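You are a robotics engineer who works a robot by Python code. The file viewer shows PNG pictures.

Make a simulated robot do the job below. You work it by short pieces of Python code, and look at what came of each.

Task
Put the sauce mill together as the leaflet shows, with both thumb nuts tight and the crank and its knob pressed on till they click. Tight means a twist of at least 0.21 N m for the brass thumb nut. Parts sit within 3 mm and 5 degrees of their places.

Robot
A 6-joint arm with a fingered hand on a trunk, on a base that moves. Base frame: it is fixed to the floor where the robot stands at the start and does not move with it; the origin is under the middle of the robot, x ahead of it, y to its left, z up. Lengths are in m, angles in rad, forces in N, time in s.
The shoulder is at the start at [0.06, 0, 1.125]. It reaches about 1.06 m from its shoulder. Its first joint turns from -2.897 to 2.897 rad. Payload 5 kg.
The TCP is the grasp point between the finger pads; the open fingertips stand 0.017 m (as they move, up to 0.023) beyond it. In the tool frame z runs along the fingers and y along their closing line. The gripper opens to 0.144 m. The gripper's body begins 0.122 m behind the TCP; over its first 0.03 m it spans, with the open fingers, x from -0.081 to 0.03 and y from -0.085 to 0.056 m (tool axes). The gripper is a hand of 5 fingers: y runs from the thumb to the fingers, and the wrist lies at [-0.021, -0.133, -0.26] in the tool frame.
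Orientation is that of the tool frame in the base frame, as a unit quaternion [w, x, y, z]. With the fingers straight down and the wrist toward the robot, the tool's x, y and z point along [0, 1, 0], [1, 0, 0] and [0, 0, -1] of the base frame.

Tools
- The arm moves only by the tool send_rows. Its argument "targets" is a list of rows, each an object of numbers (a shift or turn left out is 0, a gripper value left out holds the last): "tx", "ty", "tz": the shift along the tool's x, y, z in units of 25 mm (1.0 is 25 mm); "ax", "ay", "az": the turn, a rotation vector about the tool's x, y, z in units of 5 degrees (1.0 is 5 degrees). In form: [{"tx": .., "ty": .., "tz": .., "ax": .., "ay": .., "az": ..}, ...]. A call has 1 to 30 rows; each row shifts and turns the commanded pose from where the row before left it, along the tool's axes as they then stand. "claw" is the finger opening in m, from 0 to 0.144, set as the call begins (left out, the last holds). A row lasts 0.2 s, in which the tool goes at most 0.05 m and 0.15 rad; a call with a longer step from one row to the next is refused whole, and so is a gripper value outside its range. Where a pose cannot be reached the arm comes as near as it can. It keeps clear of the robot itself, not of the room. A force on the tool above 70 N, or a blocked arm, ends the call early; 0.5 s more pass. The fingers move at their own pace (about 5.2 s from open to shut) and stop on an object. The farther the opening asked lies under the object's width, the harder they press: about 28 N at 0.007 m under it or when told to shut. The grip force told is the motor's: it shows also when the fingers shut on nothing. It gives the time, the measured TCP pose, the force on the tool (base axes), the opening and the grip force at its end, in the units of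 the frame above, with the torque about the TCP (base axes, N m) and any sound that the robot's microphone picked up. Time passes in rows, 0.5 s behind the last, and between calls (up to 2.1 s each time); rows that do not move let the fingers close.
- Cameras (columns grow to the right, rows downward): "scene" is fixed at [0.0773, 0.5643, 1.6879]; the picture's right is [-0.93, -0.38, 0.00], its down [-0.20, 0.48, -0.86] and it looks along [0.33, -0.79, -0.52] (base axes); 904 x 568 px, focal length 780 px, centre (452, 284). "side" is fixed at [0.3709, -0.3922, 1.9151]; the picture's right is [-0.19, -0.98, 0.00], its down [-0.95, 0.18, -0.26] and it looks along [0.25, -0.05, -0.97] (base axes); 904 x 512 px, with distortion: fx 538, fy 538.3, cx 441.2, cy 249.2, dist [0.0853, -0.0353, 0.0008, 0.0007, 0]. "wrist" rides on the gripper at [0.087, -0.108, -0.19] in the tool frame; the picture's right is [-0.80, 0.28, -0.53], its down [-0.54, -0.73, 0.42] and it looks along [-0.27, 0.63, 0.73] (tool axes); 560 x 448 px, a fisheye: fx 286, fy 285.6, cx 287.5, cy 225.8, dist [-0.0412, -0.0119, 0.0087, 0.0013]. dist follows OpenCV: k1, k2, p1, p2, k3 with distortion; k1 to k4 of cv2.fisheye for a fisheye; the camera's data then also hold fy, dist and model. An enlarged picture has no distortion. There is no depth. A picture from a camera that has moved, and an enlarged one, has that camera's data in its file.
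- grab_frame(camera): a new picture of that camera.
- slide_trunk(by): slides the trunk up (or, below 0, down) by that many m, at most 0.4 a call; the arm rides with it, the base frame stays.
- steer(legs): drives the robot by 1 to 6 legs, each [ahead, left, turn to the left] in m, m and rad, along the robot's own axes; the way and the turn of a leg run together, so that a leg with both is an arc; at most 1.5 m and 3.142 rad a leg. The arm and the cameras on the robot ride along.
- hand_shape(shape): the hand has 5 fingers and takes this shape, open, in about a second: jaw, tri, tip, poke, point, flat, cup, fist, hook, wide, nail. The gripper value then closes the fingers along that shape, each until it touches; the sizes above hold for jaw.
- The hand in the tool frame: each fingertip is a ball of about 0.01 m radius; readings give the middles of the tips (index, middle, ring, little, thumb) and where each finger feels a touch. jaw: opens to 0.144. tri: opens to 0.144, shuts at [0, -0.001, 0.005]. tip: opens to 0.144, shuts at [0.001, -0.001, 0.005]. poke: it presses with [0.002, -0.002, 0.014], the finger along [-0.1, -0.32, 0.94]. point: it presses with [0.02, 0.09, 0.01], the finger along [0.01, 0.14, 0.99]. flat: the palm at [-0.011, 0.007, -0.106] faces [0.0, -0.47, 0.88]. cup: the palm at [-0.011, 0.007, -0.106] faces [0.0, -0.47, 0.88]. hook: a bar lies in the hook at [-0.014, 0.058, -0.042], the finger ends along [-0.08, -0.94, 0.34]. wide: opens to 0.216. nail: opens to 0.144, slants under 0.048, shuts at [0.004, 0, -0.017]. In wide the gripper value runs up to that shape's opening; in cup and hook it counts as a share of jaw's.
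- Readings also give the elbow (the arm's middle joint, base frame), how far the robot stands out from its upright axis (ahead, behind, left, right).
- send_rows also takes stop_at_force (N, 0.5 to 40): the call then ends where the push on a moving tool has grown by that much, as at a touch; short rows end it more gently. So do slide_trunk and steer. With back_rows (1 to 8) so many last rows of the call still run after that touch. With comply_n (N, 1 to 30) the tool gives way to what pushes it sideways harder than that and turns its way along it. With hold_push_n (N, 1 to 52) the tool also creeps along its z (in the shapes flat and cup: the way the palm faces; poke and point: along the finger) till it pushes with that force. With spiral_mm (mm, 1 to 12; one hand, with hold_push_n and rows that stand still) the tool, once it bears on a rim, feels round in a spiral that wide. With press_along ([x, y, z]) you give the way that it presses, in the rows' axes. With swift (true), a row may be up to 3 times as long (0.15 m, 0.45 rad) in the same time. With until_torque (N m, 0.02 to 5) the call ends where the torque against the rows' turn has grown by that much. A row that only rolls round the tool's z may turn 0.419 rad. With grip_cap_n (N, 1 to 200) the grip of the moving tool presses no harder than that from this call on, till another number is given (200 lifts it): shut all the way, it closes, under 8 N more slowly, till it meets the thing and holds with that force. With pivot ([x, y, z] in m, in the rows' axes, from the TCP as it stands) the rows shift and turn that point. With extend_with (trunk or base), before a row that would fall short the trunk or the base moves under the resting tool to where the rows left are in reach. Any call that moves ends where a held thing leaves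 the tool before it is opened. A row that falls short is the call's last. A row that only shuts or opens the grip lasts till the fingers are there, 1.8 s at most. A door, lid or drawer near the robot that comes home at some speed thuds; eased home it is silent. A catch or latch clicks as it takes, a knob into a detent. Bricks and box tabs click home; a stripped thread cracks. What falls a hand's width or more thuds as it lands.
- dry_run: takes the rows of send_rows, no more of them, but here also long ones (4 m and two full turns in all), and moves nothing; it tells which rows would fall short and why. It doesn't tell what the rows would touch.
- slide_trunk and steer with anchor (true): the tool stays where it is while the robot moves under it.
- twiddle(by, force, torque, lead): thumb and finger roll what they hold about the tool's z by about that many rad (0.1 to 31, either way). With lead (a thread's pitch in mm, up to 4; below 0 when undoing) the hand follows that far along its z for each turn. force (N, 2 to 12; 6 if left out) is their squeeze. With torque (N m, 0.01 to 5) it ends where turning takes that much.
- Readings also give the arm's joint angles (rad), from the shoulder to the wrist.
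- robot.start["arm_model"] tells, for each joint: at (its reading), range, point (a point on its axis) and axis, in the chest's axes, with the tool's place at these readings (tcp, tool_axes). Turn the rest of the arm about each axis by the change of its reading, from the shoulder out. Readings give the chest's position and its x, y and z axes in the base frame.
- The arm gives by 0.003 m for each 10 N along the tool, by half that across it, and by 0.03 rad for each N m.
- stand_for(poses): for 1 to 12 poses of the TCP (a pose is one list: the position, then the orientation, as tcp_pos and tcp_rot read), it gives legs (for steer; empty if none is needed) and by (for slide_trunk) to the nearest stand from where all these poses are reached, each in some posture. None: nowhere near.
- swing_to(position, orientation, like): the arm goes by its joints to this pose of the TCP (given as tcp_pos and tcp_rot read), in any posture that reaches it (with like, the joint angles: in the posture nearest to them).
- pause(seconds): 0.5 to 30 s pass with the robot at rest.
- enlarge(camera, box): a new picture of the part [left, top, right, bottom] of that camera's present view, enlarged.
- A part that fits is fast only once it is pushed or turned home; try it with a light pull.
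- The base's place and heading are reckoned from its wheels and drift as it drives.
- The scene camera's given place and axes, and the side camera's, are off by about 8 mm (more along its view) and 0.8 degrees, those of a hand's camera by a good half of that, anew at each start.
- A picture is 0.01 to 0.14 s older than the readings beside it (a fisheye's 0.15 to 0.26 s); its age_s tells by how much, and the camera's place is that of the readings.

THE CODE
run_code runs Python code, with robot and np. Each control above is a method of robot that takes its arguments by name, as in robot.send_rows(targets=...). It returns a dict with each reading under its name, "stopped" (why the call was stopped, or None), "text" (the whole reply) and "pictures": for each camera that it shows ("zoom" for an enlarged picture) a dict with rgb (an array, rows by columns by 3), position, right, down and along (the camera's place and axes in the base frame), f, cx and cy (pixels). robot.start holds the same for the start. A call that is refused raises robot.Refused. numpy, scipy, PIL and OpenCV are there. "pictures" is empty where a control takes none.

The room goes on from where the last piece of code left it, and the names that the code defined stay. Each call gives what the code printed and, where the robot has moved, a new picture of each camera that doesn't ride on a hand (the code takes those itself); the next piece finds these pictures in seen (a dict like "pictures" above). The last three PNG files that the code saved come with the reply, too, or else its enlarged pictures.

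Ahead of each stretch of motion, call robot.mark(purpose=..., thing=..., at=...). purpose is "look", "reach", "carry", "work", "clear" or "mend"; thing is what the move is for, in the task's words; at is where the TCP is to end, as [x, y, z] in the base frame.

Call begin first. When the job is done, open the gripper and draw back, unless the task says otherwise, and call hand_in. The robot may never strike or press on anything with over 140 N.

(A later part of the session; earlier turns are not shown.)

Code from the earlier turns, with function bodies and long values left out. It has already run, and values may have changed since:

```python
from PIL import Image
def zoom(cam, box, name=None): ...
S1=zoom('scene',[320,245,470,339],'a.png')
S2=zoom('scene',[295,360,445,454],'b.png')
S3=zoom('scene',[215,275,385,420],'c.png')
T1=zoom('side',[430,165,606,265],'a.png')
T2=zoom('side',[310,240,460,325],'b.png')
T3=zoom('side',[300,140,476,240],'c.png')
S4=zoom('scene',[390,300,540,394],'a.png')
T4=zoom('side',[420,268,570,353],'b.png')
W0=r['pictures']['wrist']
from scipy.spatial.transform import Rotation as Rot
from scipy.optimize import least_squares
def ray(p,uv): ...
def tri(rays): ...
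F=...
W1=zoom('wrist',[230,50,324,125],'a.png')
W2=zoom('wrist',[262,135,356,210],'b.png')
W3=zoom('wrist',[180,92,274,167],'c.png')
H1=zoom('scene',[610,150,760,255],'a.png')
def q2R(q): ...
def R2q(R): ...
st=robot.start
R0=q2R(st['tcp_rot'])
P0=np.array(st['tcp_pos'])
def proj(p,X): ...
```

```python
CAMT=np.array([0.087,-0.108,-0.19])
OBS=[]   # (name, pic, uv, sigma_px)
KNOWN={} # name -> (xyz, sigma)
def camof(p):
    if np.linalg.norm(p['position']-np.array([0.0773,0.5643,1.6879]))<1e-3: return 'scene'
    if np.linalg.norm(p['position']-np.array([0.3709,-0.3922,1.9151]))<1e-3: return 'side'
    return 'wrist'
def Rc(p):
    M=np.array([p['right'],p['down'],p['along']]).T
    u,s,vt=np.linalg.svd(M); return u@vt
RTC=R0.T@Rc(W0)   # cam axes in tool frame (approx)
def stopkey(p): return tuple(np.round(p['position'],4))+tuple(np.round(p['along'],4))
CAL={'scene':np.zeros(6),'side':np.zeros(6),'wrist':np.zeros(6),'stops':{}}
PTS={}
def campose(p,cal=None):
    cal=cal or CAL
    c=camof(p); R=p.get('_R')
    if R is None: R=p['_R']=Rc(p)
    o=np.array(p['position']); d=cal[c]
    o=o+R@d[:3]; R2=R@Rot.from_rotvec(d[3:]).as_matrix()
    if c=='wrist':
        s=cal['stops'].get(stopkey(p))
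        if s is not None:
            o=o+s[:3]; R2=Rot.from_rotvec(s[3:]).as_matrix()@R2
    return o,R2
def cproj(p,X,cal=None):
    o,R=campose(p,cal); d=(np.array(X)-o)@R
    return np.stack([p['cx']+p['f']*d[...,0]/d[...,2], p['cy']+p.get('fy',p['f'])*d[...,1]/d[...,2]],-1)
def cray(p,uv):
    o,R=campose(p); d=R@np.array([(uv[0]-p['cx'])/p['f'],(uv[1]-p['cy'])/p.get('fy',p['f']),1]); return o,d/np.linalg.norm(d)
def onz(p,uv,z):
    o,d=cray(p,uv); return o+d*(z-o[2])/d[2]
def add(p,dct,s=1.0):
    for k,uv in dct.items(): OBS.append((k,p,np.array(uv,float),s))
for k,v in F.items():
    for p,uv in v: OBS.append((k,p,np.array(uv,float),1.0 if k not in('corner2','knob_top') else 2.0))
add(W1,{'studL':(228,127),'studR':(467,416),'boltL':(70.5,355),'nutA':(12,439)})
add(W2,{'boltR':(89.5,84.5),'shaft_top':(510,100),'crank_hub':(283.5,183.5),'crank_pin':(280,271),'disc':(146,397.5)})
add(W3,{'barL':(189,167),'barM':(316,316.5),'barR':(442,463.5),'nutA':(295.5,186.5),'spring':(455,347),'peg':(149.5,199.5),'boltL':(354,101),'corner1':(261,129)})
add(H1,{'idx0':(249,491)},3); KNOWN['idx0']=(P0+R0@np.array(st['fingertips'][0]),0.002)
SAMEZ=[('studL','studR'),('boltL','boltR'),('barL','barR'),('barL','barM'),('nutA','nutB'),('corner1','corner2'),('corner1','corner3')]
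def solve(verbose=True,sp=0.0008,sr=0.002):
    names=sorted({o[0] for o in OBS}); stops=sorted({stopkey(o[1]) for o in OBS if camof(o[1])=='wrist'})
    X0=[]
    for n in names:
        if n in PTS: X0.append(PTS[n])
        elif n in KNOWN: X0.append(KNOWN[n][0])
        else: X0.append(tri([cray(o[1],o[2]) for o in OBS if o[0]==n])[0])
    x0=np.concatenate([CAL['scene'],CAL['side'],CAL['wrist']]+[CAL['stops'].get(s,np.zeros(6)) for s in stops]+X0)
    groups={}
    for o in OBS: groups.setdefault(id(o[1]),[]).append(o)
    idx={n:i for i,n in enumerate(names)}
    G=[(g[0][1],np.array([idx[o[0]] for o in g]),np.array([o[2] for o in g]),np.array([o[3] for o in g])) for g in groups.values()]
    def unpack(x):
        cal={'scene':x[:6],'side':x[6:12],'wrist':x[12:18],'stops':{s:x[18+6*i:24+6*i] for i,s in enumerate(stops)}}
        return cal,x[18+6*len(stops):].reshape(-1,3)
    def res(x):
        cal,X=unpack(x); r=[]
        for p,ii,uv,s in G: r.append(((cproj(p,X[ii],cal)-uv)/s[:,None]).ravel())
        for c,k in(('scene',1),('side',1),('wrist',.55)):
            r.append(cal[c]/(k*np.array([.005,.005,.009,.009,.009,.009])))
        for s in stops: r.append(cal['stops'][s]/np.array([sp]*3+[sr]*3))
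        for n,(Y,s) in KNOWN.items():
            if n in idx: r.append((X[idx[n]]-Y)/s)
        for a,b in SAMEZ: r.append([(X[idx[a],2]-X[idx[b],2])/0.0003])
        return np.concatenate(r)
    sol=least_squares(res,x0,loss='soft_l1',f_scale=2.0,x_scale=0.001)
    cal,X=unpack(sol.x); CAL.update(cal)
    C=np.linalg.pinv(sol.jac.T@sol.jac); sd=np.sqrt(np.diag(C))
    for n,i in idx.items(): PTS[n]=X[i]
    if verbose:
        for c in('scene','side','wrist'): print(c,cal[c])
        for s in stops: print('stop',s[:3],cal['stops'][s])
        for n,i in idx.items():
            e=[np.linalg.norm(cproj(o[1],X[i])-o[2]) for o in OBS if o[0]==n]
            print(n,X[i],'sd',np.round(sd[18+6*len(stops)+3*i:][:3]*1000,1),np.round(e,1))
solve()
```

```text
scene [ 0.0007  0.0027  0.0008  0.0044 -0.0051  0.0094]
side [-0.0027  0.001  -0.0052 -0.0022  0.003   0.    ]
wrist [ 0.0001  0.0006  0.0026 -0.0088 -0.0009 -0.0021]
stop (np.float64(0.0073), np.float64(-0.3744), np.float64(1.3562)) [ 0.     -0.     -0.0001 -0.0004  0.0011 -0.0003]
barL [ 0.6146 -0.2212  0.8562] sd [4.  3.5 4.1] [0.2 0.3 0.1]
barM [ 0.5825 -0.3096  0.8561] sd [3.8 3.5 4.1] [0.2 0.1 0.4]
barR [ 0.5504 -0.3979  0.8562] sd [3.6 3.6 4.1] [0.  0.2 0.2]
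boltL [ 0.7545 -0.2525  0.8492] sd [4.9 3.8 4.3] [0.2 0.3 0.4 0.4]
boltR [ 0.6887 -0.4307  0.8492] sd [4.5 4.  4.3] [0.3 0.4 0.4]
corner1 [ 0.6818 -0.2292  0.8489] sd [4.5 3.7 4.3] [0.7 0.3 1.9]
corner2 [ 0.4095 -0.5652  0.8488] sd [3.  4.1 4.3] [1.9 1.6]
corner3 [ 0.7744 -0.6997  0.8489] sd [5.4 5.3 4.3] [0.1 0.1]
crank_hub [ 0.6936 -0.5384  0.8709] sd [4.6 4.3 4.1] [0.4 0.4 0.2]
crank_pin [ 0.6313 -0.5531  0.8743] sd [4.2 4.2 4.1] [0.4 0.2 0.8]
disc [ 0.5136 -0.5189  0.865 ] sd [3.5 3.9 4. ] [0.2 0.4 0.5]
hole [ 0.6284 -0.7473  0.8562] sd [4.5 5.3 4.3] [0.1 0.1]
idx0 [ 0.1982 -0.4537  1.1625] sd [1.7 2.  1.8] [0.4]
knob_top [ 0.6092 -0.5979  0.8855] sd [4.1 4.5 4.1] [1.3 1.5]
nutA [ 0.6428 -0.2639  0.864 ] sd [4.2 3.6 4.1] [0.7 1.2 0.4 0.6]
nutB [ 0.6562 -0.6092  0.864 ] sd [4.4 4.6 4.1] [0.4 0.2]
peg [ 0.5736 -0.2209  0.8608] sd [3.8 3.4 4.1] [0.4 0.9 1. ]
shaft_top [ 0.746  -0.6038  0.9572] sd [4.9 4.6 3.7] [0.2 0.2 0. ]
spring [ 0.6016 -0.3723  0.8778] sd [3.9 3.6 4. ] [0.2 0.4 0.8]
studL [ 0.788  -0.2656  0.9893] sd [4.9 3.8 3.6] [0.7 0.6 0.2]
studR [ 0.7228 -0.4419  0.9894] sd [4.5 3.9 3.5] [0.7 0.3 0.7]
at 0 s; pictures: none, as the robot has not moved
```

```python
def fitcircle(obs,c0,r0,fix=None):
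    # horizontal circle from edge pixels in several pictures
    def res(x):
        r=[]
        for p,uvs in obs:
            for uv in uvs:
                X=onz(p,uv,x[2]); r.append(np.hypot(*(X[:2]-x[:2]))-x[3])
        if fix is not None: r+=list((x[:2]-np.array(fix)[:2])*3)
        return r
    s=least_squares(res,list(c0)+[r0]); return s.x,np.round(np.abs(s.fun).max(),4)
C=(PTS['studL']+PTS['studR'])/2; print(C,np.linalg.norm(PTS['studL']-PTS['studR']),np.linalg.norm(PTS['barL']-PTS['barR']))
u=PTS['studL']-PTS['studR']; print('mill ang',np.degrees(np.arctan2(u[1],u[0]))); u=PTS['barL']-PTS['barR']; print('bar ang',np.degrees(np.arctan2(u[1],u[0])))
print('rim outer',fitcircle([(T3,[(198.5,245),(642,237),(425,33),(420,446)]),(S3,[(225,163),(605,125),(455,45),(385,248.5)])],C,0.075))
print('rim inner',fitcircle([(T3,[(208,245),(632.5,237),(425,42),(420,437)]),(S3,[(234,163),(597,125),(455,50),(385,243)])],C,0.075))
print('ledge inner top',fitcircle([(T3,[(307,297),(566,290),(440,173),(432,416)]),(S3,[(450,193)])],C-[0,0,0.07],0.045,C))
print('ledge outer',fitcircle([(T3,[(284,297),(588,290),(440,152)])],C-[0,0,0.07],0.055,C))
print('disc top',fitcircle([(T4,[(247,225),(597,225),(422,51),(422,400)]),(S4,[(235,283),(616,283),(425,172),(425,394)])],PTS['disc'],0.055))
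print('disc hub top',fitcircle([(T4,[(390.5,218),(459,218),(424,184),(424,252)]),(S4,[(388.5,247),(461.5,247),(425,226),(425,267)])],PTS['disc'],0.011))
print('disc hub bot',fitcircle([(S4,[(389.5,280),(461,280),(425,301)])],PTS['disc'],0.011,PTS['disc']))
print('rotor hub top',fitcircle([(T1,[(372,102),(428,102),(398,127)]),(S1,[(258,253),(324,251),(292,270)])],PTS['shaft_top']-[0,0,.08],0.011))
print('rotor hub bot',fitcircle([(T1,[(393,153)]),(S1,[(265,333),(330,331),(298,350)])],PTS['shaft_top']-[0,0,.1],0.011,PTS['shaft_top']))
print('crank hub top',fitcircle([(T1,[(235,261),(295,261),(265,233.5),(265,289)]),(S1,[(306,411),(382,411),(344,390.5),(344,432)])],PTS['crank_hub'],0.011))
print('crank hub bot',fitcircle([(S1,[(311,466),(346,486.5)]),(T1,[(232,277),(257,304)])],PTS['crank_hub']-[0,0,.02],0.011,PTS['crank_hub']))
print('nut top',fitcircle([(T2,[(213,154),(298,154),(255,112),(255,195)]),(S2,[(148,297),(253,293),(199,263),(200,329)])],PTS['nutA'],0.011))
print('nut bot',fitcircle([(S2,[(152,330),(254,325),(203,360)])],PTS['nutA']-[0,0,.012],0.011,PTS['nutA']))
print('knob sh',fitcircle([(T1,[(429,428),(496,428),(463,396),(462,459)]),(S1,[(621,338),(703,338),(662,360)])],PTS['knob_top'],0.011))
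print('knob bot',fitcircle([(T1,[(419,447),(452,479)]),(S1,[(625,422),(704,422),(664,445)])],PTS['knob_top']-[0,0,.03],0.011))
print('spring top',fitcircle([(T2,[(569,202),(621,202),(595,178),(595,227)]),(S2,[(486,60),(546,60),(516,43),(516,78)])],PTS['spring'],0.008))
print('spring bot',fitcircle([(S2,[(491,137),(550,137),(520,155)]),(T2,[(595,242)])],PTS['spring']-[0,0,.03],0.008,PTS['spring']))
def width(p,a,b,X): 
    o,R=campose(p); return np.linalg.norm(np.array(a)-b)/p['f']*((X-o)@R[:,2])
print('shaft d',width(S1,(261,60),(290,60),PTS['shaft_top']),'stud',width(S1,(66,230),(94,230),PTS['studR']),'pin',width(S1,(528,430),(553,430),PTS['crank_pin']))
print('bar holes',width(T2,(130,263),(158.5,263),PTS['barL']),width(T2,(404.5,307),(439.5,307),PTS['barM']),'bar w',width(T2,(750,319),(739,397),PTS['barR']))
for nm,v in {'postR':[(S1,(145,272)),(T3,(698,313))],'postL':[(S3,(191,235)),(T3,(145,158))],'barc_top':[(S2,(788,108)),(T2,(739,397))],'leafBR':[(H1,(0,0)),(H1,(1,1))]}.items():
    print(nm,tri([cray(*a) for a in v]))
print('crank',np.linalg.norm((PTS['crank_pin']-PTS['crank_hub'])[:2]))
Image.fromarray(S1['rgb'][150:400,140:450]).resize((1240,1000),Image.BICUBIC).save('a.png')
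```

```text
[ 0.7554 -0.3538  0.9893] 0.18799693714202045 0.18801913536104692
mill ang 69.69151379015999
bar ang 70.03709196337431
rim outer (array([ 0.7555, -0.354 ,  0.9718,  0.0807]), np.float64(0.0003))
rim inner (array([ 0.7554, -0.354 ,  0.9717,  0.077 ]), np.float64(0.0006))
ledge inner top (array([ 0.7554, -0.3538,  0.9118,  0.0499]), np.float64(0.0003))
ledge outer (array([ 0.7554, -0.3538,  0.9114,  0.0587]), np.float64(0.0001))
disc top (array([ 0.5137, -0.5192,  0.8527,  0.0579]), np.float64(0.0002))
disc hub top (array([ 0.5136, -0.5189,  0.8651,  0.011 ]), np.float64(0.0003))
disc hub bot (array([ 0.5136, -0.5189,  0.8526,  0.0109]), np.float64(0.0001))
rotor hub top (array([ 0.7461, -0.6042,  0.8811,  0.0111]), np.float64(0.0002))
rotor hub bot (array([ 0.746 , -0.6039,  0.85  ,  0.0107]), np.float64(0.0005))
crank hub top (array([ 0.6936, -0.5384,  0.8708,  0.012 ]), np.float64(0.0004))
crank hub bot (array([ 0.6936, -0.5384,  0.8498,  0.0117]), np.float64(0.0003))
nut top (array([ 0.6427, -0.2641,  0.8637,  0.0141]), np.float64(0.0002))
nut bot (array([ 0.6428, -0.2639,  0.853 ,  0.0137]), np.float64(0.0001))
knob sh (array([ 0.6089, -0.5978,  0.8827,  0.013 ]), np.float64(0.0004))
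knob bot (array([ 0.609 , -0.598 ,  0.8501,  0.0128]), np.float64(0.0002))
spring top (array([ 0.6016, -0.3724,  0.8777,  0.0083]), np.float64(0.0002))
spring bot (array([ 0.6017, -0.3723,  0.8505,  0.0083]), np.float64(0.0004))
shaft d 0.009377269558497969 stud 0.008146153508725253 pin 0.007894629546745741
bar holes 0.009469472385367954 0.011592061602083363 bar w 0.026004136639168625
postR (array([ 0.7065, -0.4481,  0.9711]), [np.float64(0.000502997712216876), np.float64(0.0005029977122165184)])
postL (array([ 0.8046, -0.2596,  0.9713]), [np.float64(0.00024301180655535558), np.float64(0.0002430118065548686)])
barc_top (array([ 0.5333, -0.407 ,  0.8552]), [np.float64(0.00015045143730702107), np.float64(0.00015045143730688557)])
leafBR (array([0.0763, 0.5647, 1.6852]), [np.float64(2.436481726594807e-14), np.float64(2.4556834449596405e-14)])
crank 0.06402544426189158
at 0 s; pictures: a.png
```

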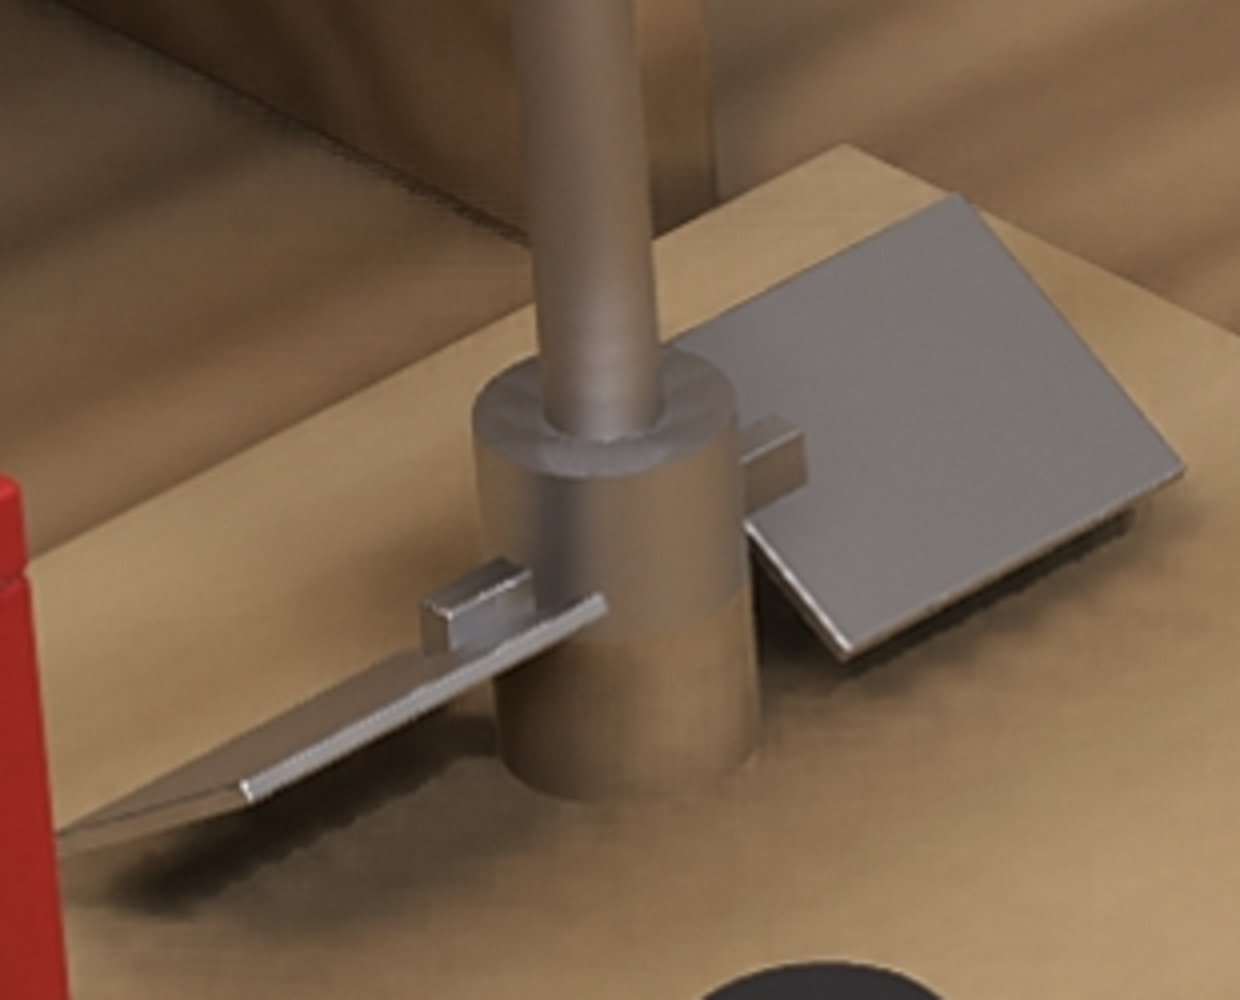

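```python
SC=st['pictures']['scene']; SD=st['pictures']['side']
print({k:v for k,v in SD.items() if k!='rgb'})
for nm,v in {'leafBL':[(SC,(190,311)),(SD,(338,113))],'leafBR':[(SC,(371,230)),(SD,(554,145))]}.items():
    print(nm,tri([cray(*a) for a in v]))
print('5',tri([cray(SC,(287,119)),cray(SD,(540,2))]))
def Rdown(yaw_deg):
    return Rot.from_euler('z',yaw_deg,degrees=True).as_matrix()@np.array([[0,1,0],[1,0,0],[0,0,-1.]])
poses=[]
for k,yaw in (('disc',-20),('shaft_top',-20),('spring',-20),('barM',-20),('nutA',-20),('nutB',-20),('studL',-20),('studR',-20),('crank_hub',-76),('knob_top',-20)):
    poses.append(list(map(float,PTS[k]))+R2q(Rdown(yaw)))
poses.append([0.755,-0.354,1.1]+R2q(Rdown(-20)))
print(robot.stand_for(poses=poses)['text'])
def rows_from(P,R,Ps,Rs):
    rows=[]
    for p,r in zip(Ps,Rs):
        d=R.T@(p-P)/0.025; a=Rot.from_matrix(R.T@r).as_rotvec()/np.radians(5)
        rows.append(dict(tx=float(d[0]),ty=float(d[1]),tz=float(d[2]),ax=float(a[0]),ay=float(a[1]),az=float(a[2])))
        P,R=p,r
    return rows
Ps=[np.array(p[:3]) for p in poses]; Rs=[q2R(p[3:]) for p in poses]
print(robot.dry_run(targets=rows_from(P0,R0,Ps,Rs))['text'])
```

```text
{'position': array([ 0.3709, -0.3922,  1.9151]), 'right': array([-0.1899, -0.9818,  0.    ]), 'down': array([-0.9488,  0.1835, -0.2572]), 'along': array([ 0.2525, -0.0489, -0.9664]), 'f': 538.0, 'cx': 441.2, 'cy': 249.2, 'fy': 538.3, 'dist': array([ 0.0853, -0.0353,  0.0008,  0.0007,  0.    ]), 'model': 'radial', 'age_s': 0.11}
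leafBL (array([ 0.9211, -0.2948,  0.9697]), [np.float64(0.002060713102388878), np.float64(0.002060713102388833)])
leafBR (array([ 0.7821, -0.6962,  0.958 ]), [np.float64(2.6190991294965467e-05), np.float64(2.6190991295063537e-05)])
5 (array([ 0.9301, -0.6616,  1.1876]), [np.float64(0.00011558838780281245), np.float64(0.00011558838780293144)])
legs: [[0.075, -0.225, 0.0]]
by: 0.0
would fall short: row 2 (row 2: the arm is stretched; short by 0.04 m and 0.0 rad; another posture of the arm reaches the last pose; with extend_with the robot looks for a place from which the rows are in reach)
fingertips at the last pose, as now bent (base frame): [[0.835, -0.374, 1.094], [0.828, -0.397, 1.093], [0.821, -0.419, 1.099], [0.81, -0.439, 1.125], [0.678, -0.326, 1.096]]
at 0 s; pictures: scene, side
```

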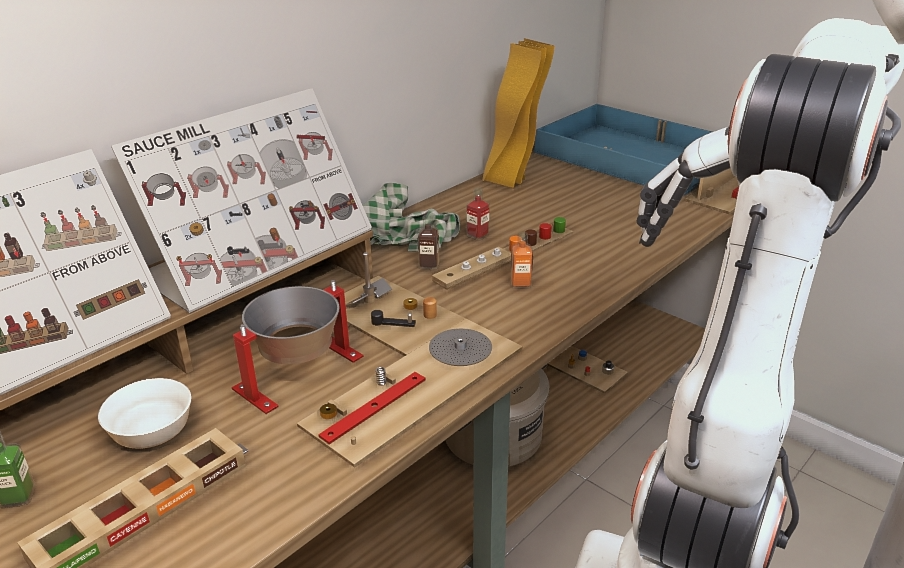

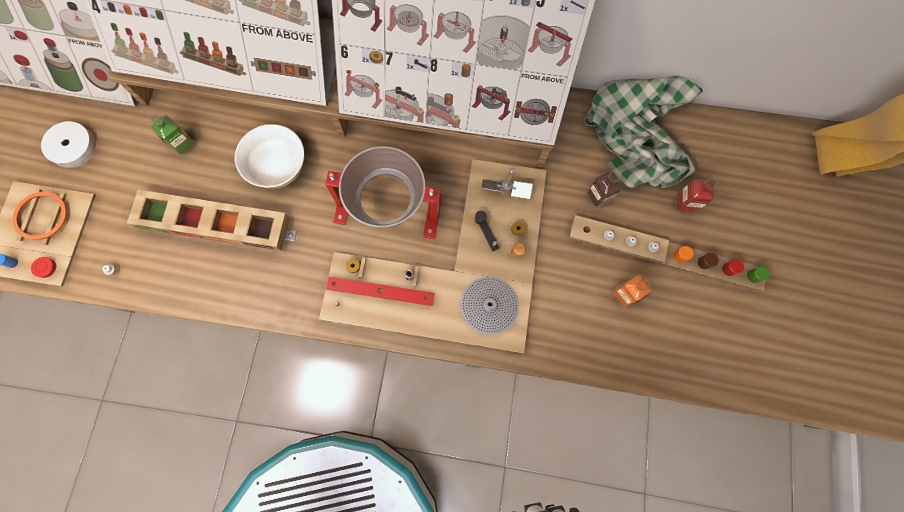

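```python
print('table edge',onz(SD,(300,336),0.84),onz(SD,(700,405),0.84),'leg',onz(SC,(490,405),0.80))
sh=np.array([0.02,-0.21,0])
L=[('disc',-20,0),('shaft_top',-20,-0.03),('shaft_top',-20,0.15),('spring',-20,0),('barM',-20,0),('nutA',-20,0),('nutB',-20,0),('studL',-20,0),('studL',-60,0),('studL',20,0),('studR',20,0),('studR',-60,0),('crank_hub',-76,0),('knob_top',-20,0)]
Ps=[PTS[k]-sh+[0,0,dz] for k,y,dz in L]; Rs=[Rdown(y) for k,y,dz in L]
r=robot.dry_run(targets=rows_from(P0,R0,Ps,Rs)); print(r['text'],r.keys())
```

```text
table edge [ 0.5263 -0.1367  0.84  ] [ 0.2479 -0.8779  0.84  ] leg [ 0.4276 -0.4422  0.8   ]
every row is in reach
fingertips at the last pose, as now bent (base frame): [[0.669, -0.408, 0.879], [0.662, -0.431, 0.878], [0.655, -0.453, 0.884], [0.644, -0.473, 0.911], [0.512, -0.36, 0.882]] dict_keys(['stopped', 'text', 'every row is in reach', 'fingertips at the last pose, as now bent (base frame)', 'pictures'])
at 0 s; pictures: scene, side
```

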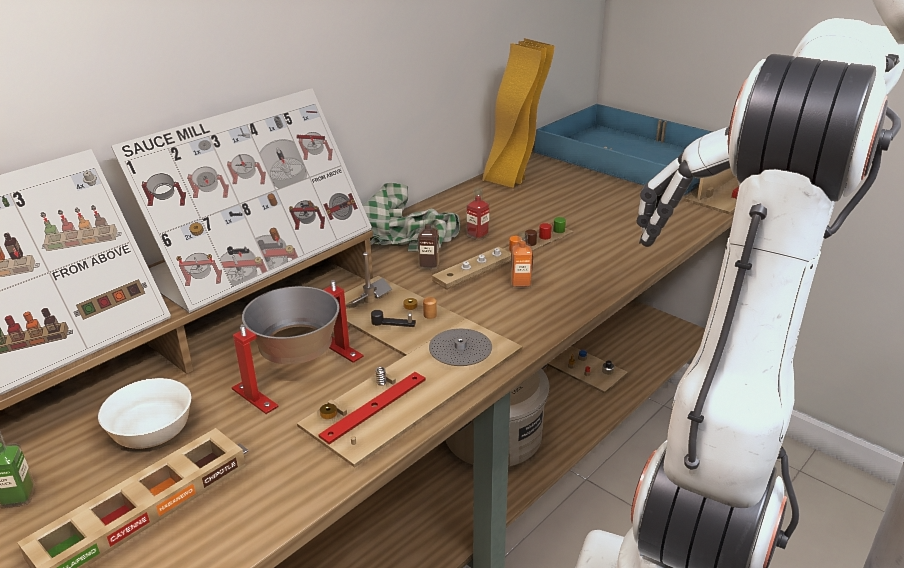

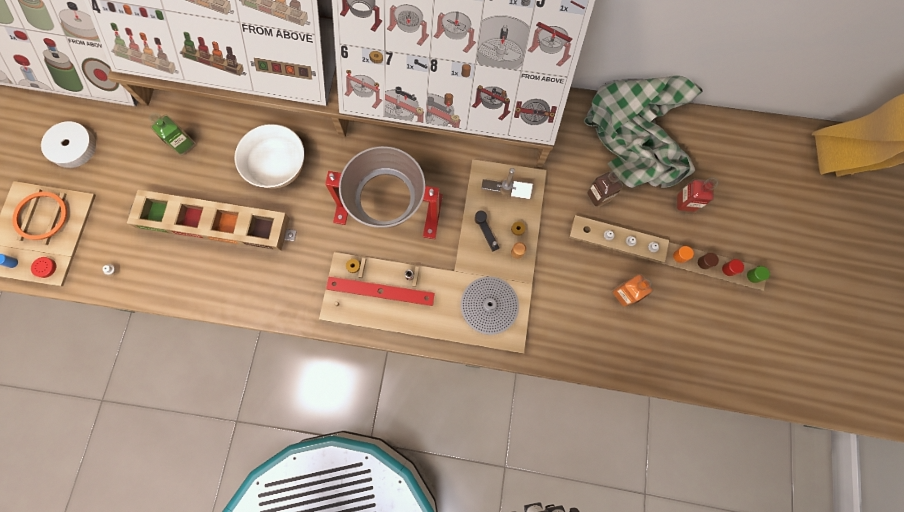

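```python
robot.mark(purpose='reach',thing='sieve disc',at=[0.514,-0.519,0.93])
r=robot.steer(legs=[[0.02,-0.21,0.0]]); print(r['text'])
r=robot.hand_shape(shape='tip'); print(r['text']); LAST=r
def wgrab(name=None):
    p=robot.grab_frame(camera='wrist')['pictures']['wrist']
    if name: Image.fromarray(p['rgb']).save(name)
    return p
Wf=wgrab('a.png'); print({k:v for k,v in Wf.items() if k!='rgb'})
R=q2R(r['tcp_rot']); print(R.T@(Wf['position']-np.array(r['tcp_pos'])))
```

```text
t: 1.9
tcp_pos: [0.1395, -0.6733, 1.1655]
tcp_rot: [-0.002, 0.706, 0.708, 0.001]
ft_force: [0.7, 0.3, 0.1]
moment: [-0.02, 0.02, -0.01]
grip_width: 0.1439
grip_force: 0.1
shape: jaw
fingertips: [[0.0095, 0.0805, 0.005], [-0.0156, 0.0824, 0.0064], [-0.0383, 0.0833, -0.0005], [-0.0613, 0.0804, -0.0264], [0.0003, -0.0827, 0.003]]
joint angles: [1.724, 0.115, 0.0, 1.66, 0.072, 1.812, -2.382]
elbow: [0.0692, -0.2886, 1.4711]
trunk travel left (down, up): [-0.534, 0.056]
robot x, y, heading: [0.0213, -0.2116, 0.006]
stands out: [0.319, 0.319, 0.319, 0.552]
chest position: [0.0202, -0.2113, 1.1245]
chest axes: [[1.0, 0.0034, 0.0005], [-0.0035, 1.0, 0.001], [-0.0005, -0.001, 1.0]]
t: 2.8
tcp_pos: [0.1391, -0.673, 1.1669]
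tcp_rot: [0.001, 0.707, 0.707, 0.0]
ft_force: [-0.2, 0.7, -1.1]
moment: [-0.02, -0.02, 0.0]
grip_width: 0.136
grip_force: 0.1
shape: tip
fingertips: [[0.0003, 0.081, 0.0043], [-0.0132, -0.0051, -0.0604], [-0.0363, -0.0113, -0.0751], [-0.0512, -0.0131, -0.0811], [0.0003, -0.0827, 0.003]]
joint angles: [1.724, 0.113, 0.0, 1.662, 0.073, 1.81, -2.381]
elbow: [0.0686, -0.2863, 1.4713]
trunk travel left (down, up): [-0.534, 0.056]
robot x, y, heading: [0.0214, -0.2117, 0.006]
stands out: [0.319, 0.319, 0.319, 0.552]
chest position: [0.0202, -0.2111, 1.1245]
chest axes: [[1.0, 0.0034, 0.0005], [-0.0034, 1.0, 0.0008], [-0.0005, -0.0008, 1.0]]
{'position': array([ 0.0295, -0.585 ,  1.357 ]), 'right': array([ 0.2857, -0.7962,  0.5334]), 'down': array([-0.7239, -0.5441, -0.4243]), 'along': array([ 0.628 , -0.2648, -0.7317]), 'f': 286.0, 'cx': 287.5, 'cy': 225.8, 'fy': 285.6, 'dist': array([-0.0412, -0.0119,  0.0087,  0.0013]), 'model': 'fisheye', 'age_s': 0.228}
[ 0.0877 -0.1093 -0.1904]
at 3 s; pictures: scene, side, a.png
```

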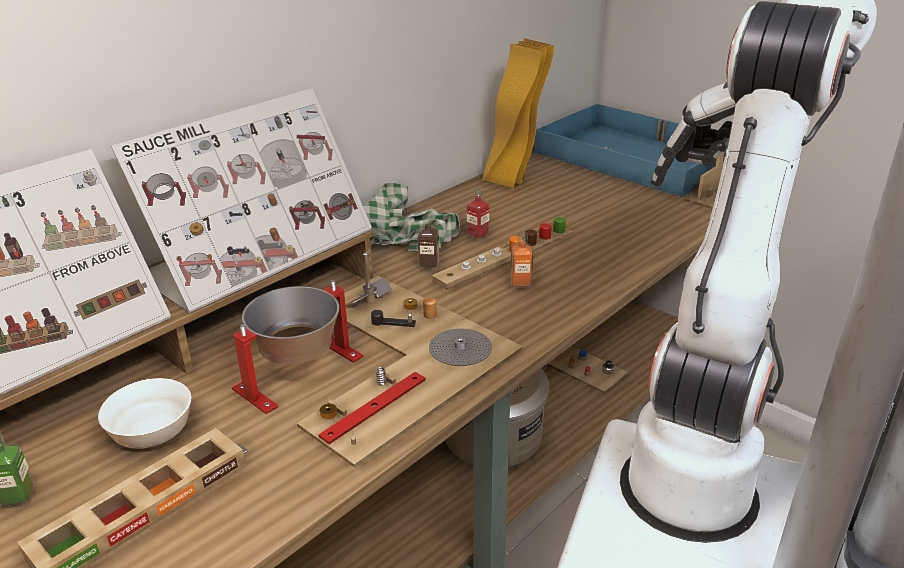

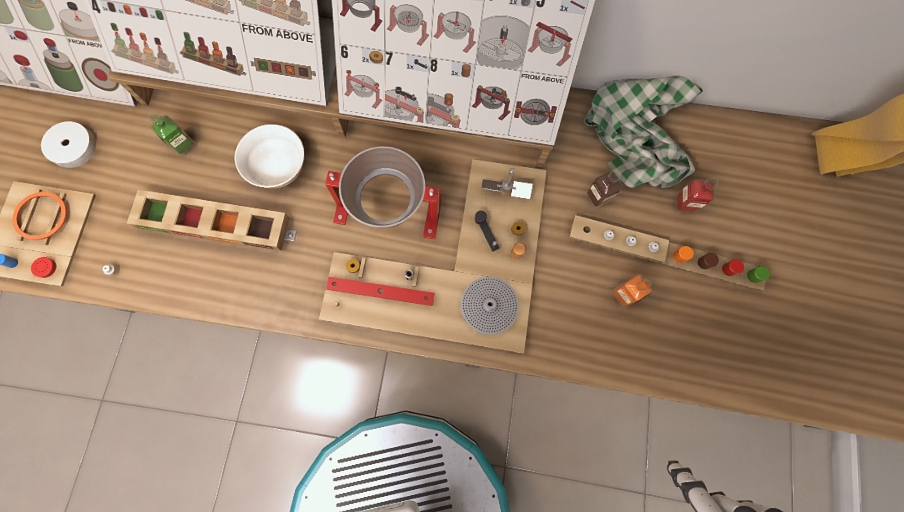

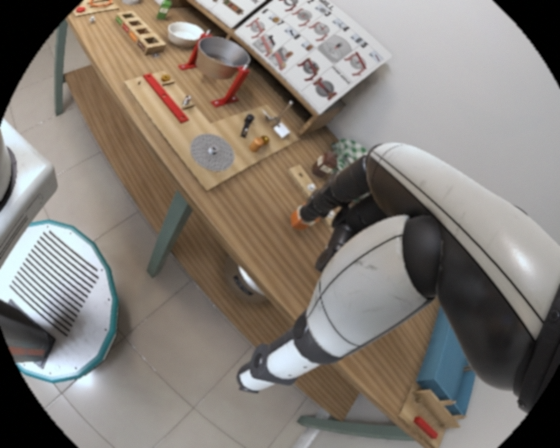

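```python
def fullproj(p,X):
    o,R=campose(p); d=(np.array(X)-o)@R; a,b=d[0]/d[2],d[1]/d[2]
    m=p.get('model')
    if m=='fisheye':
        rr=np.hypot(a,b); th=np.arctan(rr); k=p['dist']; td=th*(1+k[0]*th**2+k[1]*th**4+k[2]*th**6+k[3]*th**8); a,b=a*td/rr,b*td/rr
    elif m=='radial':
        k=p['dist']; r2=a*a+b*b; s=1+k[0]*r2+k[1]*r2*r2; a,b=a*s,b*s
    return np.array([p['cx']+p['f']*a,p['cy']+p.get('fy',p['f'])*b])
def look(cam,X,name=None,mag=6):
    p={'scene':SC,'side':SD}.get(cam) or wgrab()
    h,w=p['rgb'].shape[:2]; c=fullproj(p,X)
    bw,bh=w/mag,h/mag
    if cam=='wrist': bh=bw
    l=int(np.clip(c[0]-bw/2,0,w-bw)); t=int(np.clip(c[1]-bh/2,0,h-bh))
    return zoom(cam,[l,t,int(l+bw),int(t+bh)],name)
W4=look('wrist',(PTS['disc']+PTS['shaft_top'])/2,'a.png',5)
W5=look('wrist',(PTS['barM']+PTS['studR'])/2,'b.png',4.5)
tip1=np.array(r['tcp_pos'])+R@np.array(r['fingertips'][0])
H2=look('side',tip1,'c.png'); print(cproj(H2,tip1))
for p in (W4,W5): print({k:tuple(np.round(cproj(p,X)).astype(int).tolist()) for k,X in PTS.items() if (0<cproj(p,X)).all() and (cproj(p,X)<560).all()})
```

```text
[463.1435 261.8118]
{'boltR': (131, 215), 'corner3': (485, 401), 'crank_hub': (284, 294), 'crank_pin': (269, 352), 'disc': (133, 429), 'hole': (489, 549), 'knob_top': (322, 403), 'nutB': (346, 396), 'shaft_top': (452, 228), 'studR': (253, 19)}
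{'barL': (143, 314), 'barM': (213, 397), 'barR': (283, 478), 'boltL': (262, 299), 'boltR': (383, 442), 'corner1': (197, 305), 'crank_hub': (480, 493), 'crank_pin': (470, 529), 'idx0': (39, 397), 'nutA': (208, 330), 'nutB': (519, 557), 'peg': (111, 325), 'spring': (294, 416), 'studL': (327, 159), 'studR': (460, 319)}
at 6 s; pictures: a.png, b.png, c.png
```

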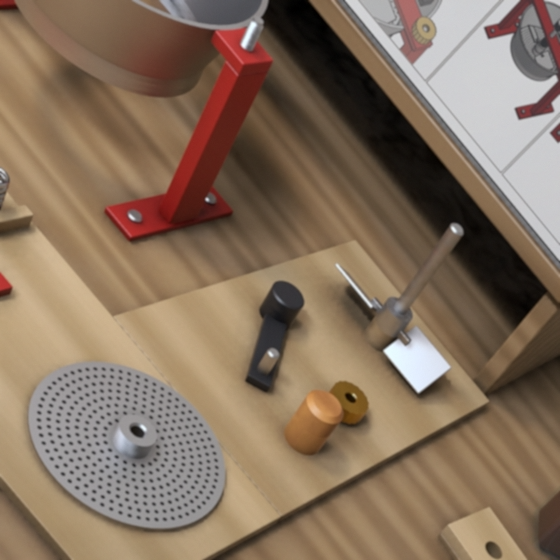

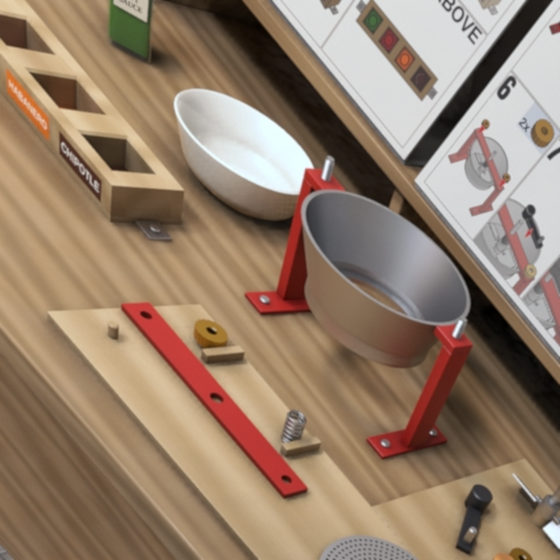

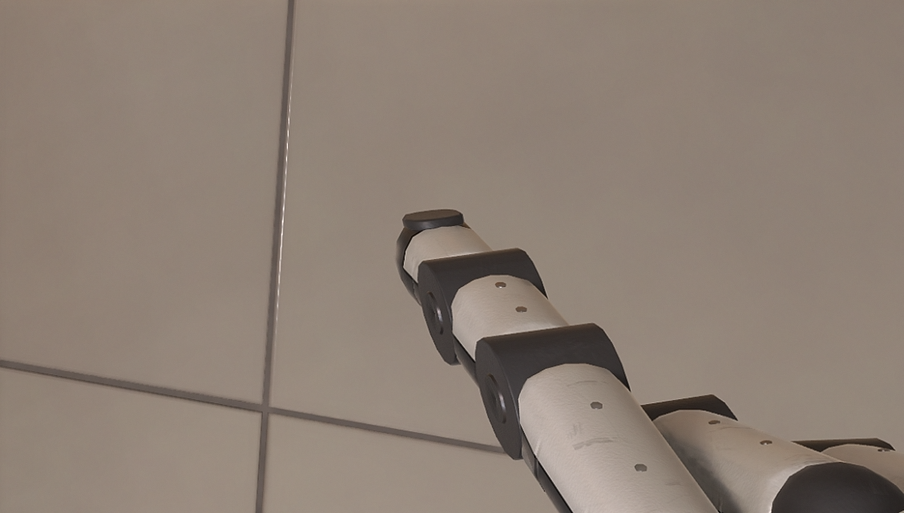

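```python
add(W4,{'boltR':(135,215.5),'corner3':(488,401),'crank_hub':(287,295),'crank_pin':(272.5,352.5),'disc':(137,430),'hole':(493.5,550),'knob_top':(325.5,404),'nutB':(350,397),'shaft_top':(457,229),'studR':(257,20.5)})
add(W5,{'barL':(146,315),'barM':(216.5,397),'barR':(286,478.5),'boltL':(265,299),'boltR':(385.5,443),'nutA':(211,330.5),'peg':(114,326),'spring':(297,416),'studL':(330,159),'studR':(463,320)})
add(H2,{'idx1':(432,255)},4); KNOWN['idx1']=(tip1,0.0015); KNOWN['idx0']=(KNOWN['idx0'][0],0.004)
LOOSE={stopkey(W1)}
import inspect
def solve(verbose=True,sp=0.0008,sr=0.002):
    names=sorted({o[0] for o in OBS}); stops=sorted({stopkey(o[1]) for o in OBS if camof(o[1])=='wrist'})
    X0=[]
    for n in names:
        if n in PTS: X0.append(PTS[n])
        elif n in KNOWN: X0.append(KNOWN[n][0])
        else: X0.append(tri([cray(o[1],o[2]) for o in OBS if o[0]==n])[0])
    x0=np.concatenate([CAL['scene'],CAL['side'],CAL['wrist']]+[CAL['stops'].get(s,np.zeros(6)) for s in stops]+X0)
    groups={}
    for o in OBS: groups.setdefault(id(o[1]),[]).append(o)
    idx={n:i for i,n in enumerate(names)}
    G=[(g[0][1],np.array([idx[o[0]] for o in g]),np.array([o[2] for o in g]),np.array([o[3] for o in g])) for g in groups.values()]
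    def unpack(x):
        cal={'scene':x[:6],'side':x[6:12],'wrist':x[12:18],'stops':{s:x[18+6*i:24+6*i] for i,s in enumerate(stops)}}
        return cal,x[18+6*len(stops):].reshape(-1,3)
    def res(x):
        cal,X=unpack(x); r=[]
        for p,ii,uv,s in G: r.append(((cproj(p,X[ii],cal)-uv)/s[:,None]).ravel())
        for c,k in(('scene',1),('side',1),('wrist',.55)):
            r.append(cal[c]/(k*np.array([.005,.005,.009,.009,.009,.009])))
        for s in stops: r.append(cal['stops'][s]/(np.array([.004,.004,sp,sr,sr,.006]) if s in LOOSE else np.array([sp]*3+[sr]*3)))
        for n,(Y,s) in KNOWN.items():
            if n in idx: r.append((X[idx[n]]-Y)/s)
        for a,b in SAMEZ: r.append([(X[idx[a],2]-X[idx[b],2])/0.0003])
        return np.concatenate(r)
    sol=least_squares(res,x0,loss='soft_l1',f_scale=2.0,x_scale=0.001)
    cal,X=unpack(sol.x); CAL.update(cal)
    Cv=np.linalg.pinv(sol.jac.T@sol.jac); sd=np.sqrt(np.diag(Cv))
    for n,i in idx.items(): PTS[n]=X[i]
    if verbose:
        for c in('scene','side','wrist'): print(c,cal[c])
        for s in stops: print('stop',np.array(s[:3]),cal['stops'][s])
        for n,i in idx.items():
            e=[np.linalg.norm(cproj(o[1],X[i])-o[2]) for o in OBS if o[0]==n]
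            print(n,X[i],'sd',np.round(sd[18+6*len(stops)+3*i:][:3]*1000,1),'maxerr',np.round(max(e),1), (X[i]-KNOWN[n][0]) if n in KNOWN else '')
solve()
from scipy.interpolate import BSpline
from scipy.spatial.transform import Slerp
CMD={'P':np.array(LAST['tcp_pos']),'R':q2R(LAST['tcp_rot'])}
HIST=[]
def pose(r=None):
    r=r or LAST; return np.array(r['tcp_pos']),q2R(r['tcp_rot'])
def show(r):
    skip=('elbow','trunk travel','robot x','stands out','chest axes','at ')
    print(' | '.join(l for l in r['text'].split('\n') if not l.startswith(skip)))
    P,R=pose(r); print('  meas-cmd mm',np.round((P-CMD['P'])*1000,1),'rot deg',np.round(np.degrees(Rot.from_matrix(R@CMD['R'].T).as_rotvec()),2),'stopped',r['stopped'])
def send(Ps,Rs=None,**kw):
    global LAST
    if Rs is None: Rs=[CMD['R']]*len(Ps)
    rows=rows_from(CMD['P'],CMD['R'],[np.array(p,float) for p in Ps],Rs)
    r=robot.send_rows(targets=rows,**kw); LAST=r
    CMD['P'],CMD['R']=np.array(Ps[-1],float),Rs[-1]
    HIST.append((dict(CMD),r)); show(r)
    return r
def resync(rot=False):
    P,R=pose(); CMD['P']=P
    if rot: CMD['R']=R
def curve(way,R1=None,n=None,v=0.2,blend=0.03,rwin=(0,1)):
    # polyline from the commanded pose through way, corners rounded, eased in and out
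    pts=[CMD['P']]+[np.array(w,float) for w in way]; D=[pts[0]]
    bl=blend if hasattr(blend,'__len__') else [blend]*len(pts)
    for i in range(1,len(pts)-1):
        a,b,c=pts[i-1:i+2]; la,lc=np.linalg.norm(a-b),np.linalg.norm(c-b)
        da=min(bl[i-1],la*(0.5 if i>1 else 0.95)); dc=min(bl[i-1],lc*(0.5 if i<len(pts)-2 else 0.95))
        p0=b+(a-b)/la*da; p2=b+(c-b)/lc*dc
        D+= [(1-t)**2*p0+2*t*(1-t)*b+t*t*p2 for t in np.linspace(0,1,20)]
    D.append(pts[-1]); D=np.array(D); s=np.r_[0,np.cumsum(np.linalg.norm(np.diff(D,axis=0),axis=1))]
    R1=CMD['R'] if R1 is None else R1
    ang=Rot.from_matrix(CMD['R'].T@R1).magnitude()
    if n is None: n=int(np.clip(np.ceil(max(1.5*s[-1]/(v*0.2),1.5*ang/0.135/(rwin[1]-rwin[0]))),2,30))
    t=np.arange(1,n+1)/n; e=t*t*(3-2*t)
    Ps=np.stack([np.interp(e*s[-1],s,D[:,k]) for k in range(3)],1)
    sl=Slerp([0,1],Rot.from_matrix([CMD['R'],R1]))
    return list(Ps),list(sl(np.clip((e-rwin[0])/(rwin[1]-rwin[0]),0,1)).as_matrix())
tgt=PTS['disc']+[0,0,0.05]
robot.mark(purpose='reach',thing='sieve disc',at=list(map(float,PTS['disc'])))
Ps,Rs=curve([tgt+[-0.03,-0.01,0.12],tgt],Rdown(-20),blend=0.15,n=18)
r=send(Ps,Rs,claw=0.042)
Wf=wgrab('a.png')
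```

```text
scene [ 0.0008  0.001   0.0002  0.0047 -0.0036  0.01  ]
side [ 0.001   0.0002 -0.0084 -0.0022  0.0036  0.0014]
wrist [ 0.0016  0.0018  0.0008 -0.0107 -0.0009 -0.002 ]
stop [ 0.0073 -0.3744  1.3562] [-0.     -0.0014  0.0001 -0.0003  0.0002 -0.0012]
stop [ 0.0295 -0.5852  1.3569] [-0.0001 -0.0001 -0.     -0.0002  0.0004  0.0001]
stop [ 0.0295 -0.5852  1.3569] [ 0.0001 -0.0001 -0.0001  0.0001  0.0005 -0.0003]
barL [ 0.6148 -0.2249  0.856 ] sd [3.1 3.  4. ] maxerr 0.3 
barM [ 0.5825 -0.3135  0.856 ] sd [2.9 2.7 4. ] maxerr 0.4 
barR [ 0.5501 -0.402   0.8561] sd [2.7 2.5 4. ] maxerr 0.4 
boltL [ 0.7551 -0.2565  0.8489] sd [3.7 3.2 4.2] maxerr 0.4 
boltR [ 0.6889 -0.4352  0.8489] sd [3.3 2.8 4.1] maxerr 0.5 
corner1 [ 0.6821 -0.2331  0.8487] sd [3.4 3.2 4.1] maxerr 1.8 
corner2 [ 0.4086 -0.5697  0.8487] sd [2.2 2.3 4.1] maxerr 2.0 
corner3 [ 0.7744 -0.705   0.8488] sd [3.9 3.2 4.1] maxerr 0.6 
crank_hub [ 0.6935 -0.5432  0.8708] sd [3.3 2.7 4.1] maxerr 0.6 
crank_pin [ 0.631  -0.5578  0.8742] sd [3.  2.6 4. ] maxerr 0.8 
disc [ 0.513  -0.5233  0.865 ] sd [2.5 2.4 3.9] maxerr 0.5 
hole [ 0.6279 -0.7527  0.8562] sd [3.2 3.  4.1] maxerr 0.6 
idx0 [ 0.1967 -0.4549  1.1645] sd [1.8 3.8 2.9] maxerr 0.5 [-0.0012 -0.0014  0.0026]
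idx1 [ 0.2206 -0.6717  1.1623] sd [1.4 1.4 1.5] maxerr 1.6 [ 0.0005  0.001  -0.0004]
knob_top [ 0.6087 -0.6027  0.8853] sd [3.  2.6 4. ] maxerr 1.7 
nutA [ 0.643  -0.2678  0.8639] sd [3.1 3.  4. ] maxerr 1.2 
nutB [ 0.656  -0.6142  0.8639] sd [3.2 2.7 4. ] maxerr 0.4 
peg [ 0.5737 -0.2246  0.8606] sd [2.9 3.  3.9] maxerr 1.1 
shaft_top [ 0.7461 -0.6091  0.9572] sd [3.5 2.8 3.8] maxerr 0.9 
spring [ 0.6016 -0.3764  0.8779] sd [2.9 2.6 3.9] maxerr 1.0 
studL [ 0.7887 -0.2697  0.9894] sd [3.7 3.2 3.7] maxerr 0.7 
studR [ 0.723  -0.4465  0.9895] sd [3.3 2.8 3.7] maxerr 0.8 
t: 10.7 | tcp_pos: [0.5154, -0.5195, 0.9138] | tcp_rot: [-0.001, 0.818, 0.575, 0.0] | ft_force: [-0.3, 0.8, 0.0] | moment: [-0.02, 0.05, 0.02] | grip_width: 0.0424 | grip_force: 0.0 | shape: tip | fingertips: [[0.0001, 0.0298, 0.0053], [-0.0128, -0.005, -0.0674], [-0.0353, -0.0105, -0.0785], [-0.0517, -0.0118, -0.0866], [-0.001, -0.0338, 0.0032]] | joint angles: [0.761, 0.227, 0.0, 2.203, 1.086, 0.309, -1.564] | joints allow a turn about the tool's z of: [0.175, -1.745] | chest position: [0.0197, -0.2106, 1.1252]
  meas-cmd mm [ 2.4  3.8 -1.2] rot deg [0.09 0.07 0.21] stopped None
at 11 s; pictures: scene, side, a.png
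```

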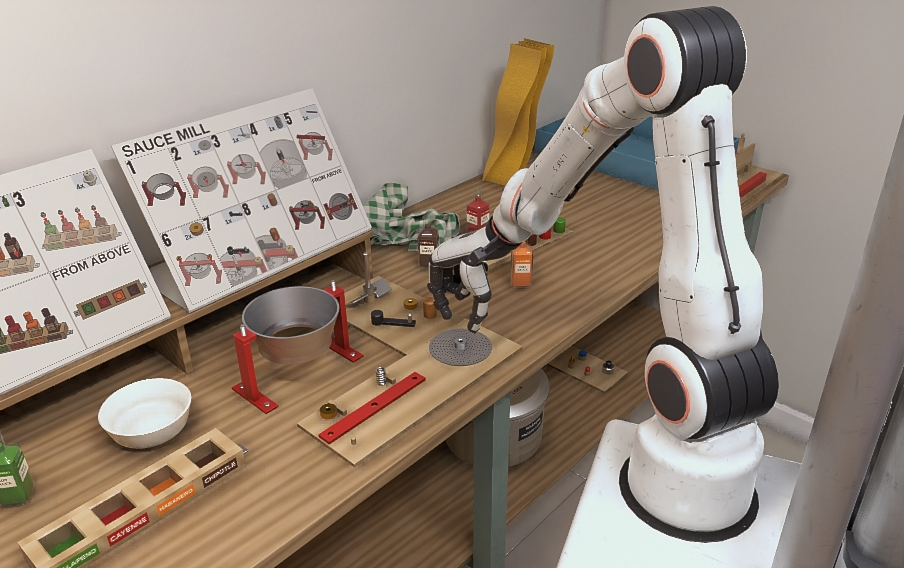

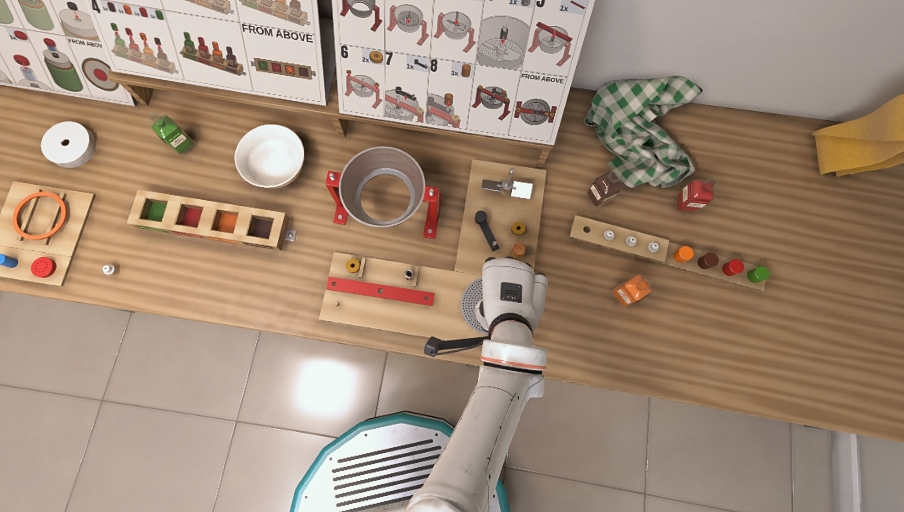

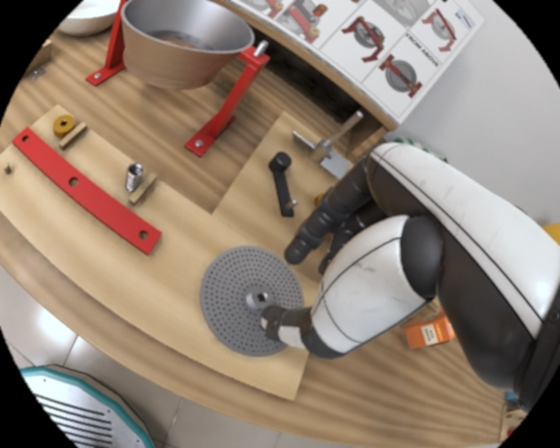

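```python
def preds(p,names=None):
    h,w=p['rgb'].shape[:2]
    return {k:tuple(np.round(cproj(p,X)).astype(int).tolist()) for k,X in PTS.items() if (0<cproj(p,X)).all() and (cproj(p,X)<[w,h]).all() and not k.startswith(('idx','thb'))}
def tips(r=None):
    r=r or LAST; P,R=pose(r); return P+R@np.array(r['fingertips'][0]),P+R@np.array(r['fingertips'][4])
W6=look('wrist',PTS['disc']+[0,0,0.02],'a.png',4)
W7=look('wrist',(PTS['crank_hub']+PTS['studR'])/2,'b.png',2.6)
W8=look('wrist',PTS['barM']+[0.02,0,0],'c.png',3)
for p in (W6,W7,W8): print(p['position'],preds(p))
print([cproj(W6,t) for t in tips()])
```

```text
[ 0.4415 -0.4021  1.1041] {'disc': (255, 272), 'knob_top': (509, 7)}
[ 0.4415 -0.4021  1.1041] {'boltR': (158, 424), 'corner3': (440, 472), 'crank_hub': (313, 460), 'crank_pin': (333, 533), 'nutB': (386, 535), 'shaft_top': (453, 368), 'spring': (22, 465), 'studR': (272, 201)}
[ 0.4415 -0.4021  1.1041] {'barL': (148, 390), 'barM': (277, 464), 'barR': (379, 521), 'boltL': (287, 333), 'boltR': (434, 439), 'corner1': (219, 357), 'crank_hub': (511, 456), 'crank_pin': (521, 493), 'knob_top': (552, 512), 'nutA': (241, 388), 'nutB': (547, 493), 'peg': (97, 423), 'spring': (367, 459), 'studL': (297, 152), 'studR': (490, 328)}
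[array([362.764 , 114.9837]), array([287.7548, 352.556 ])]
at 11 s; pictures: a.png, b.png, c.png
```

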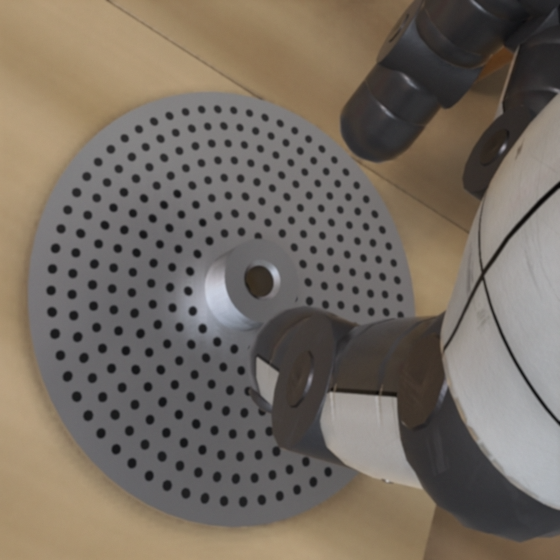

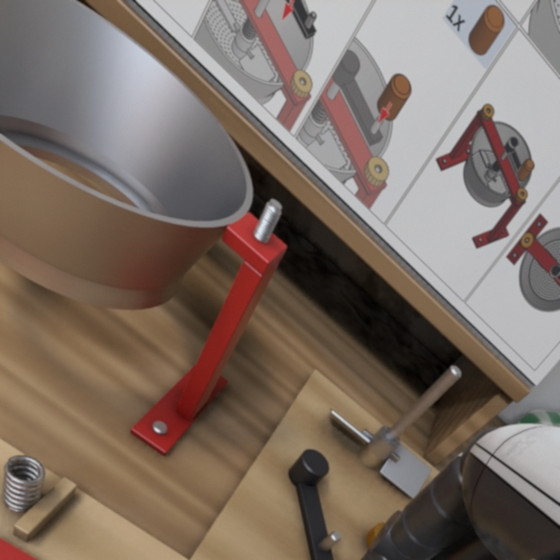

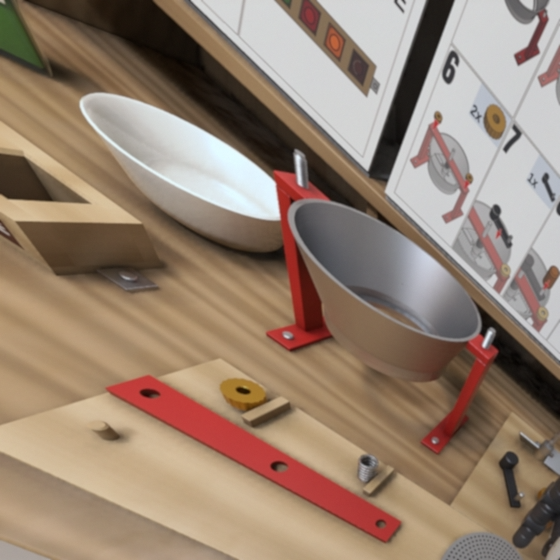

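```python
H3=look('scene',PTS['disc']+[0,0,0.04],'a.png'); print([cproj(H3,t) for t in tips()],preds(H3))
```

```text
[array([368.1981, 246.9157]), array([530.3479, 317.0173])] {'corner2': (829, 431), 'crank_pin': (149, 237), 'disc': (455, 397), 'knob_top': (269, 151), 'nutB': (153, 161)}
at 11 s; pictures: a.png
```

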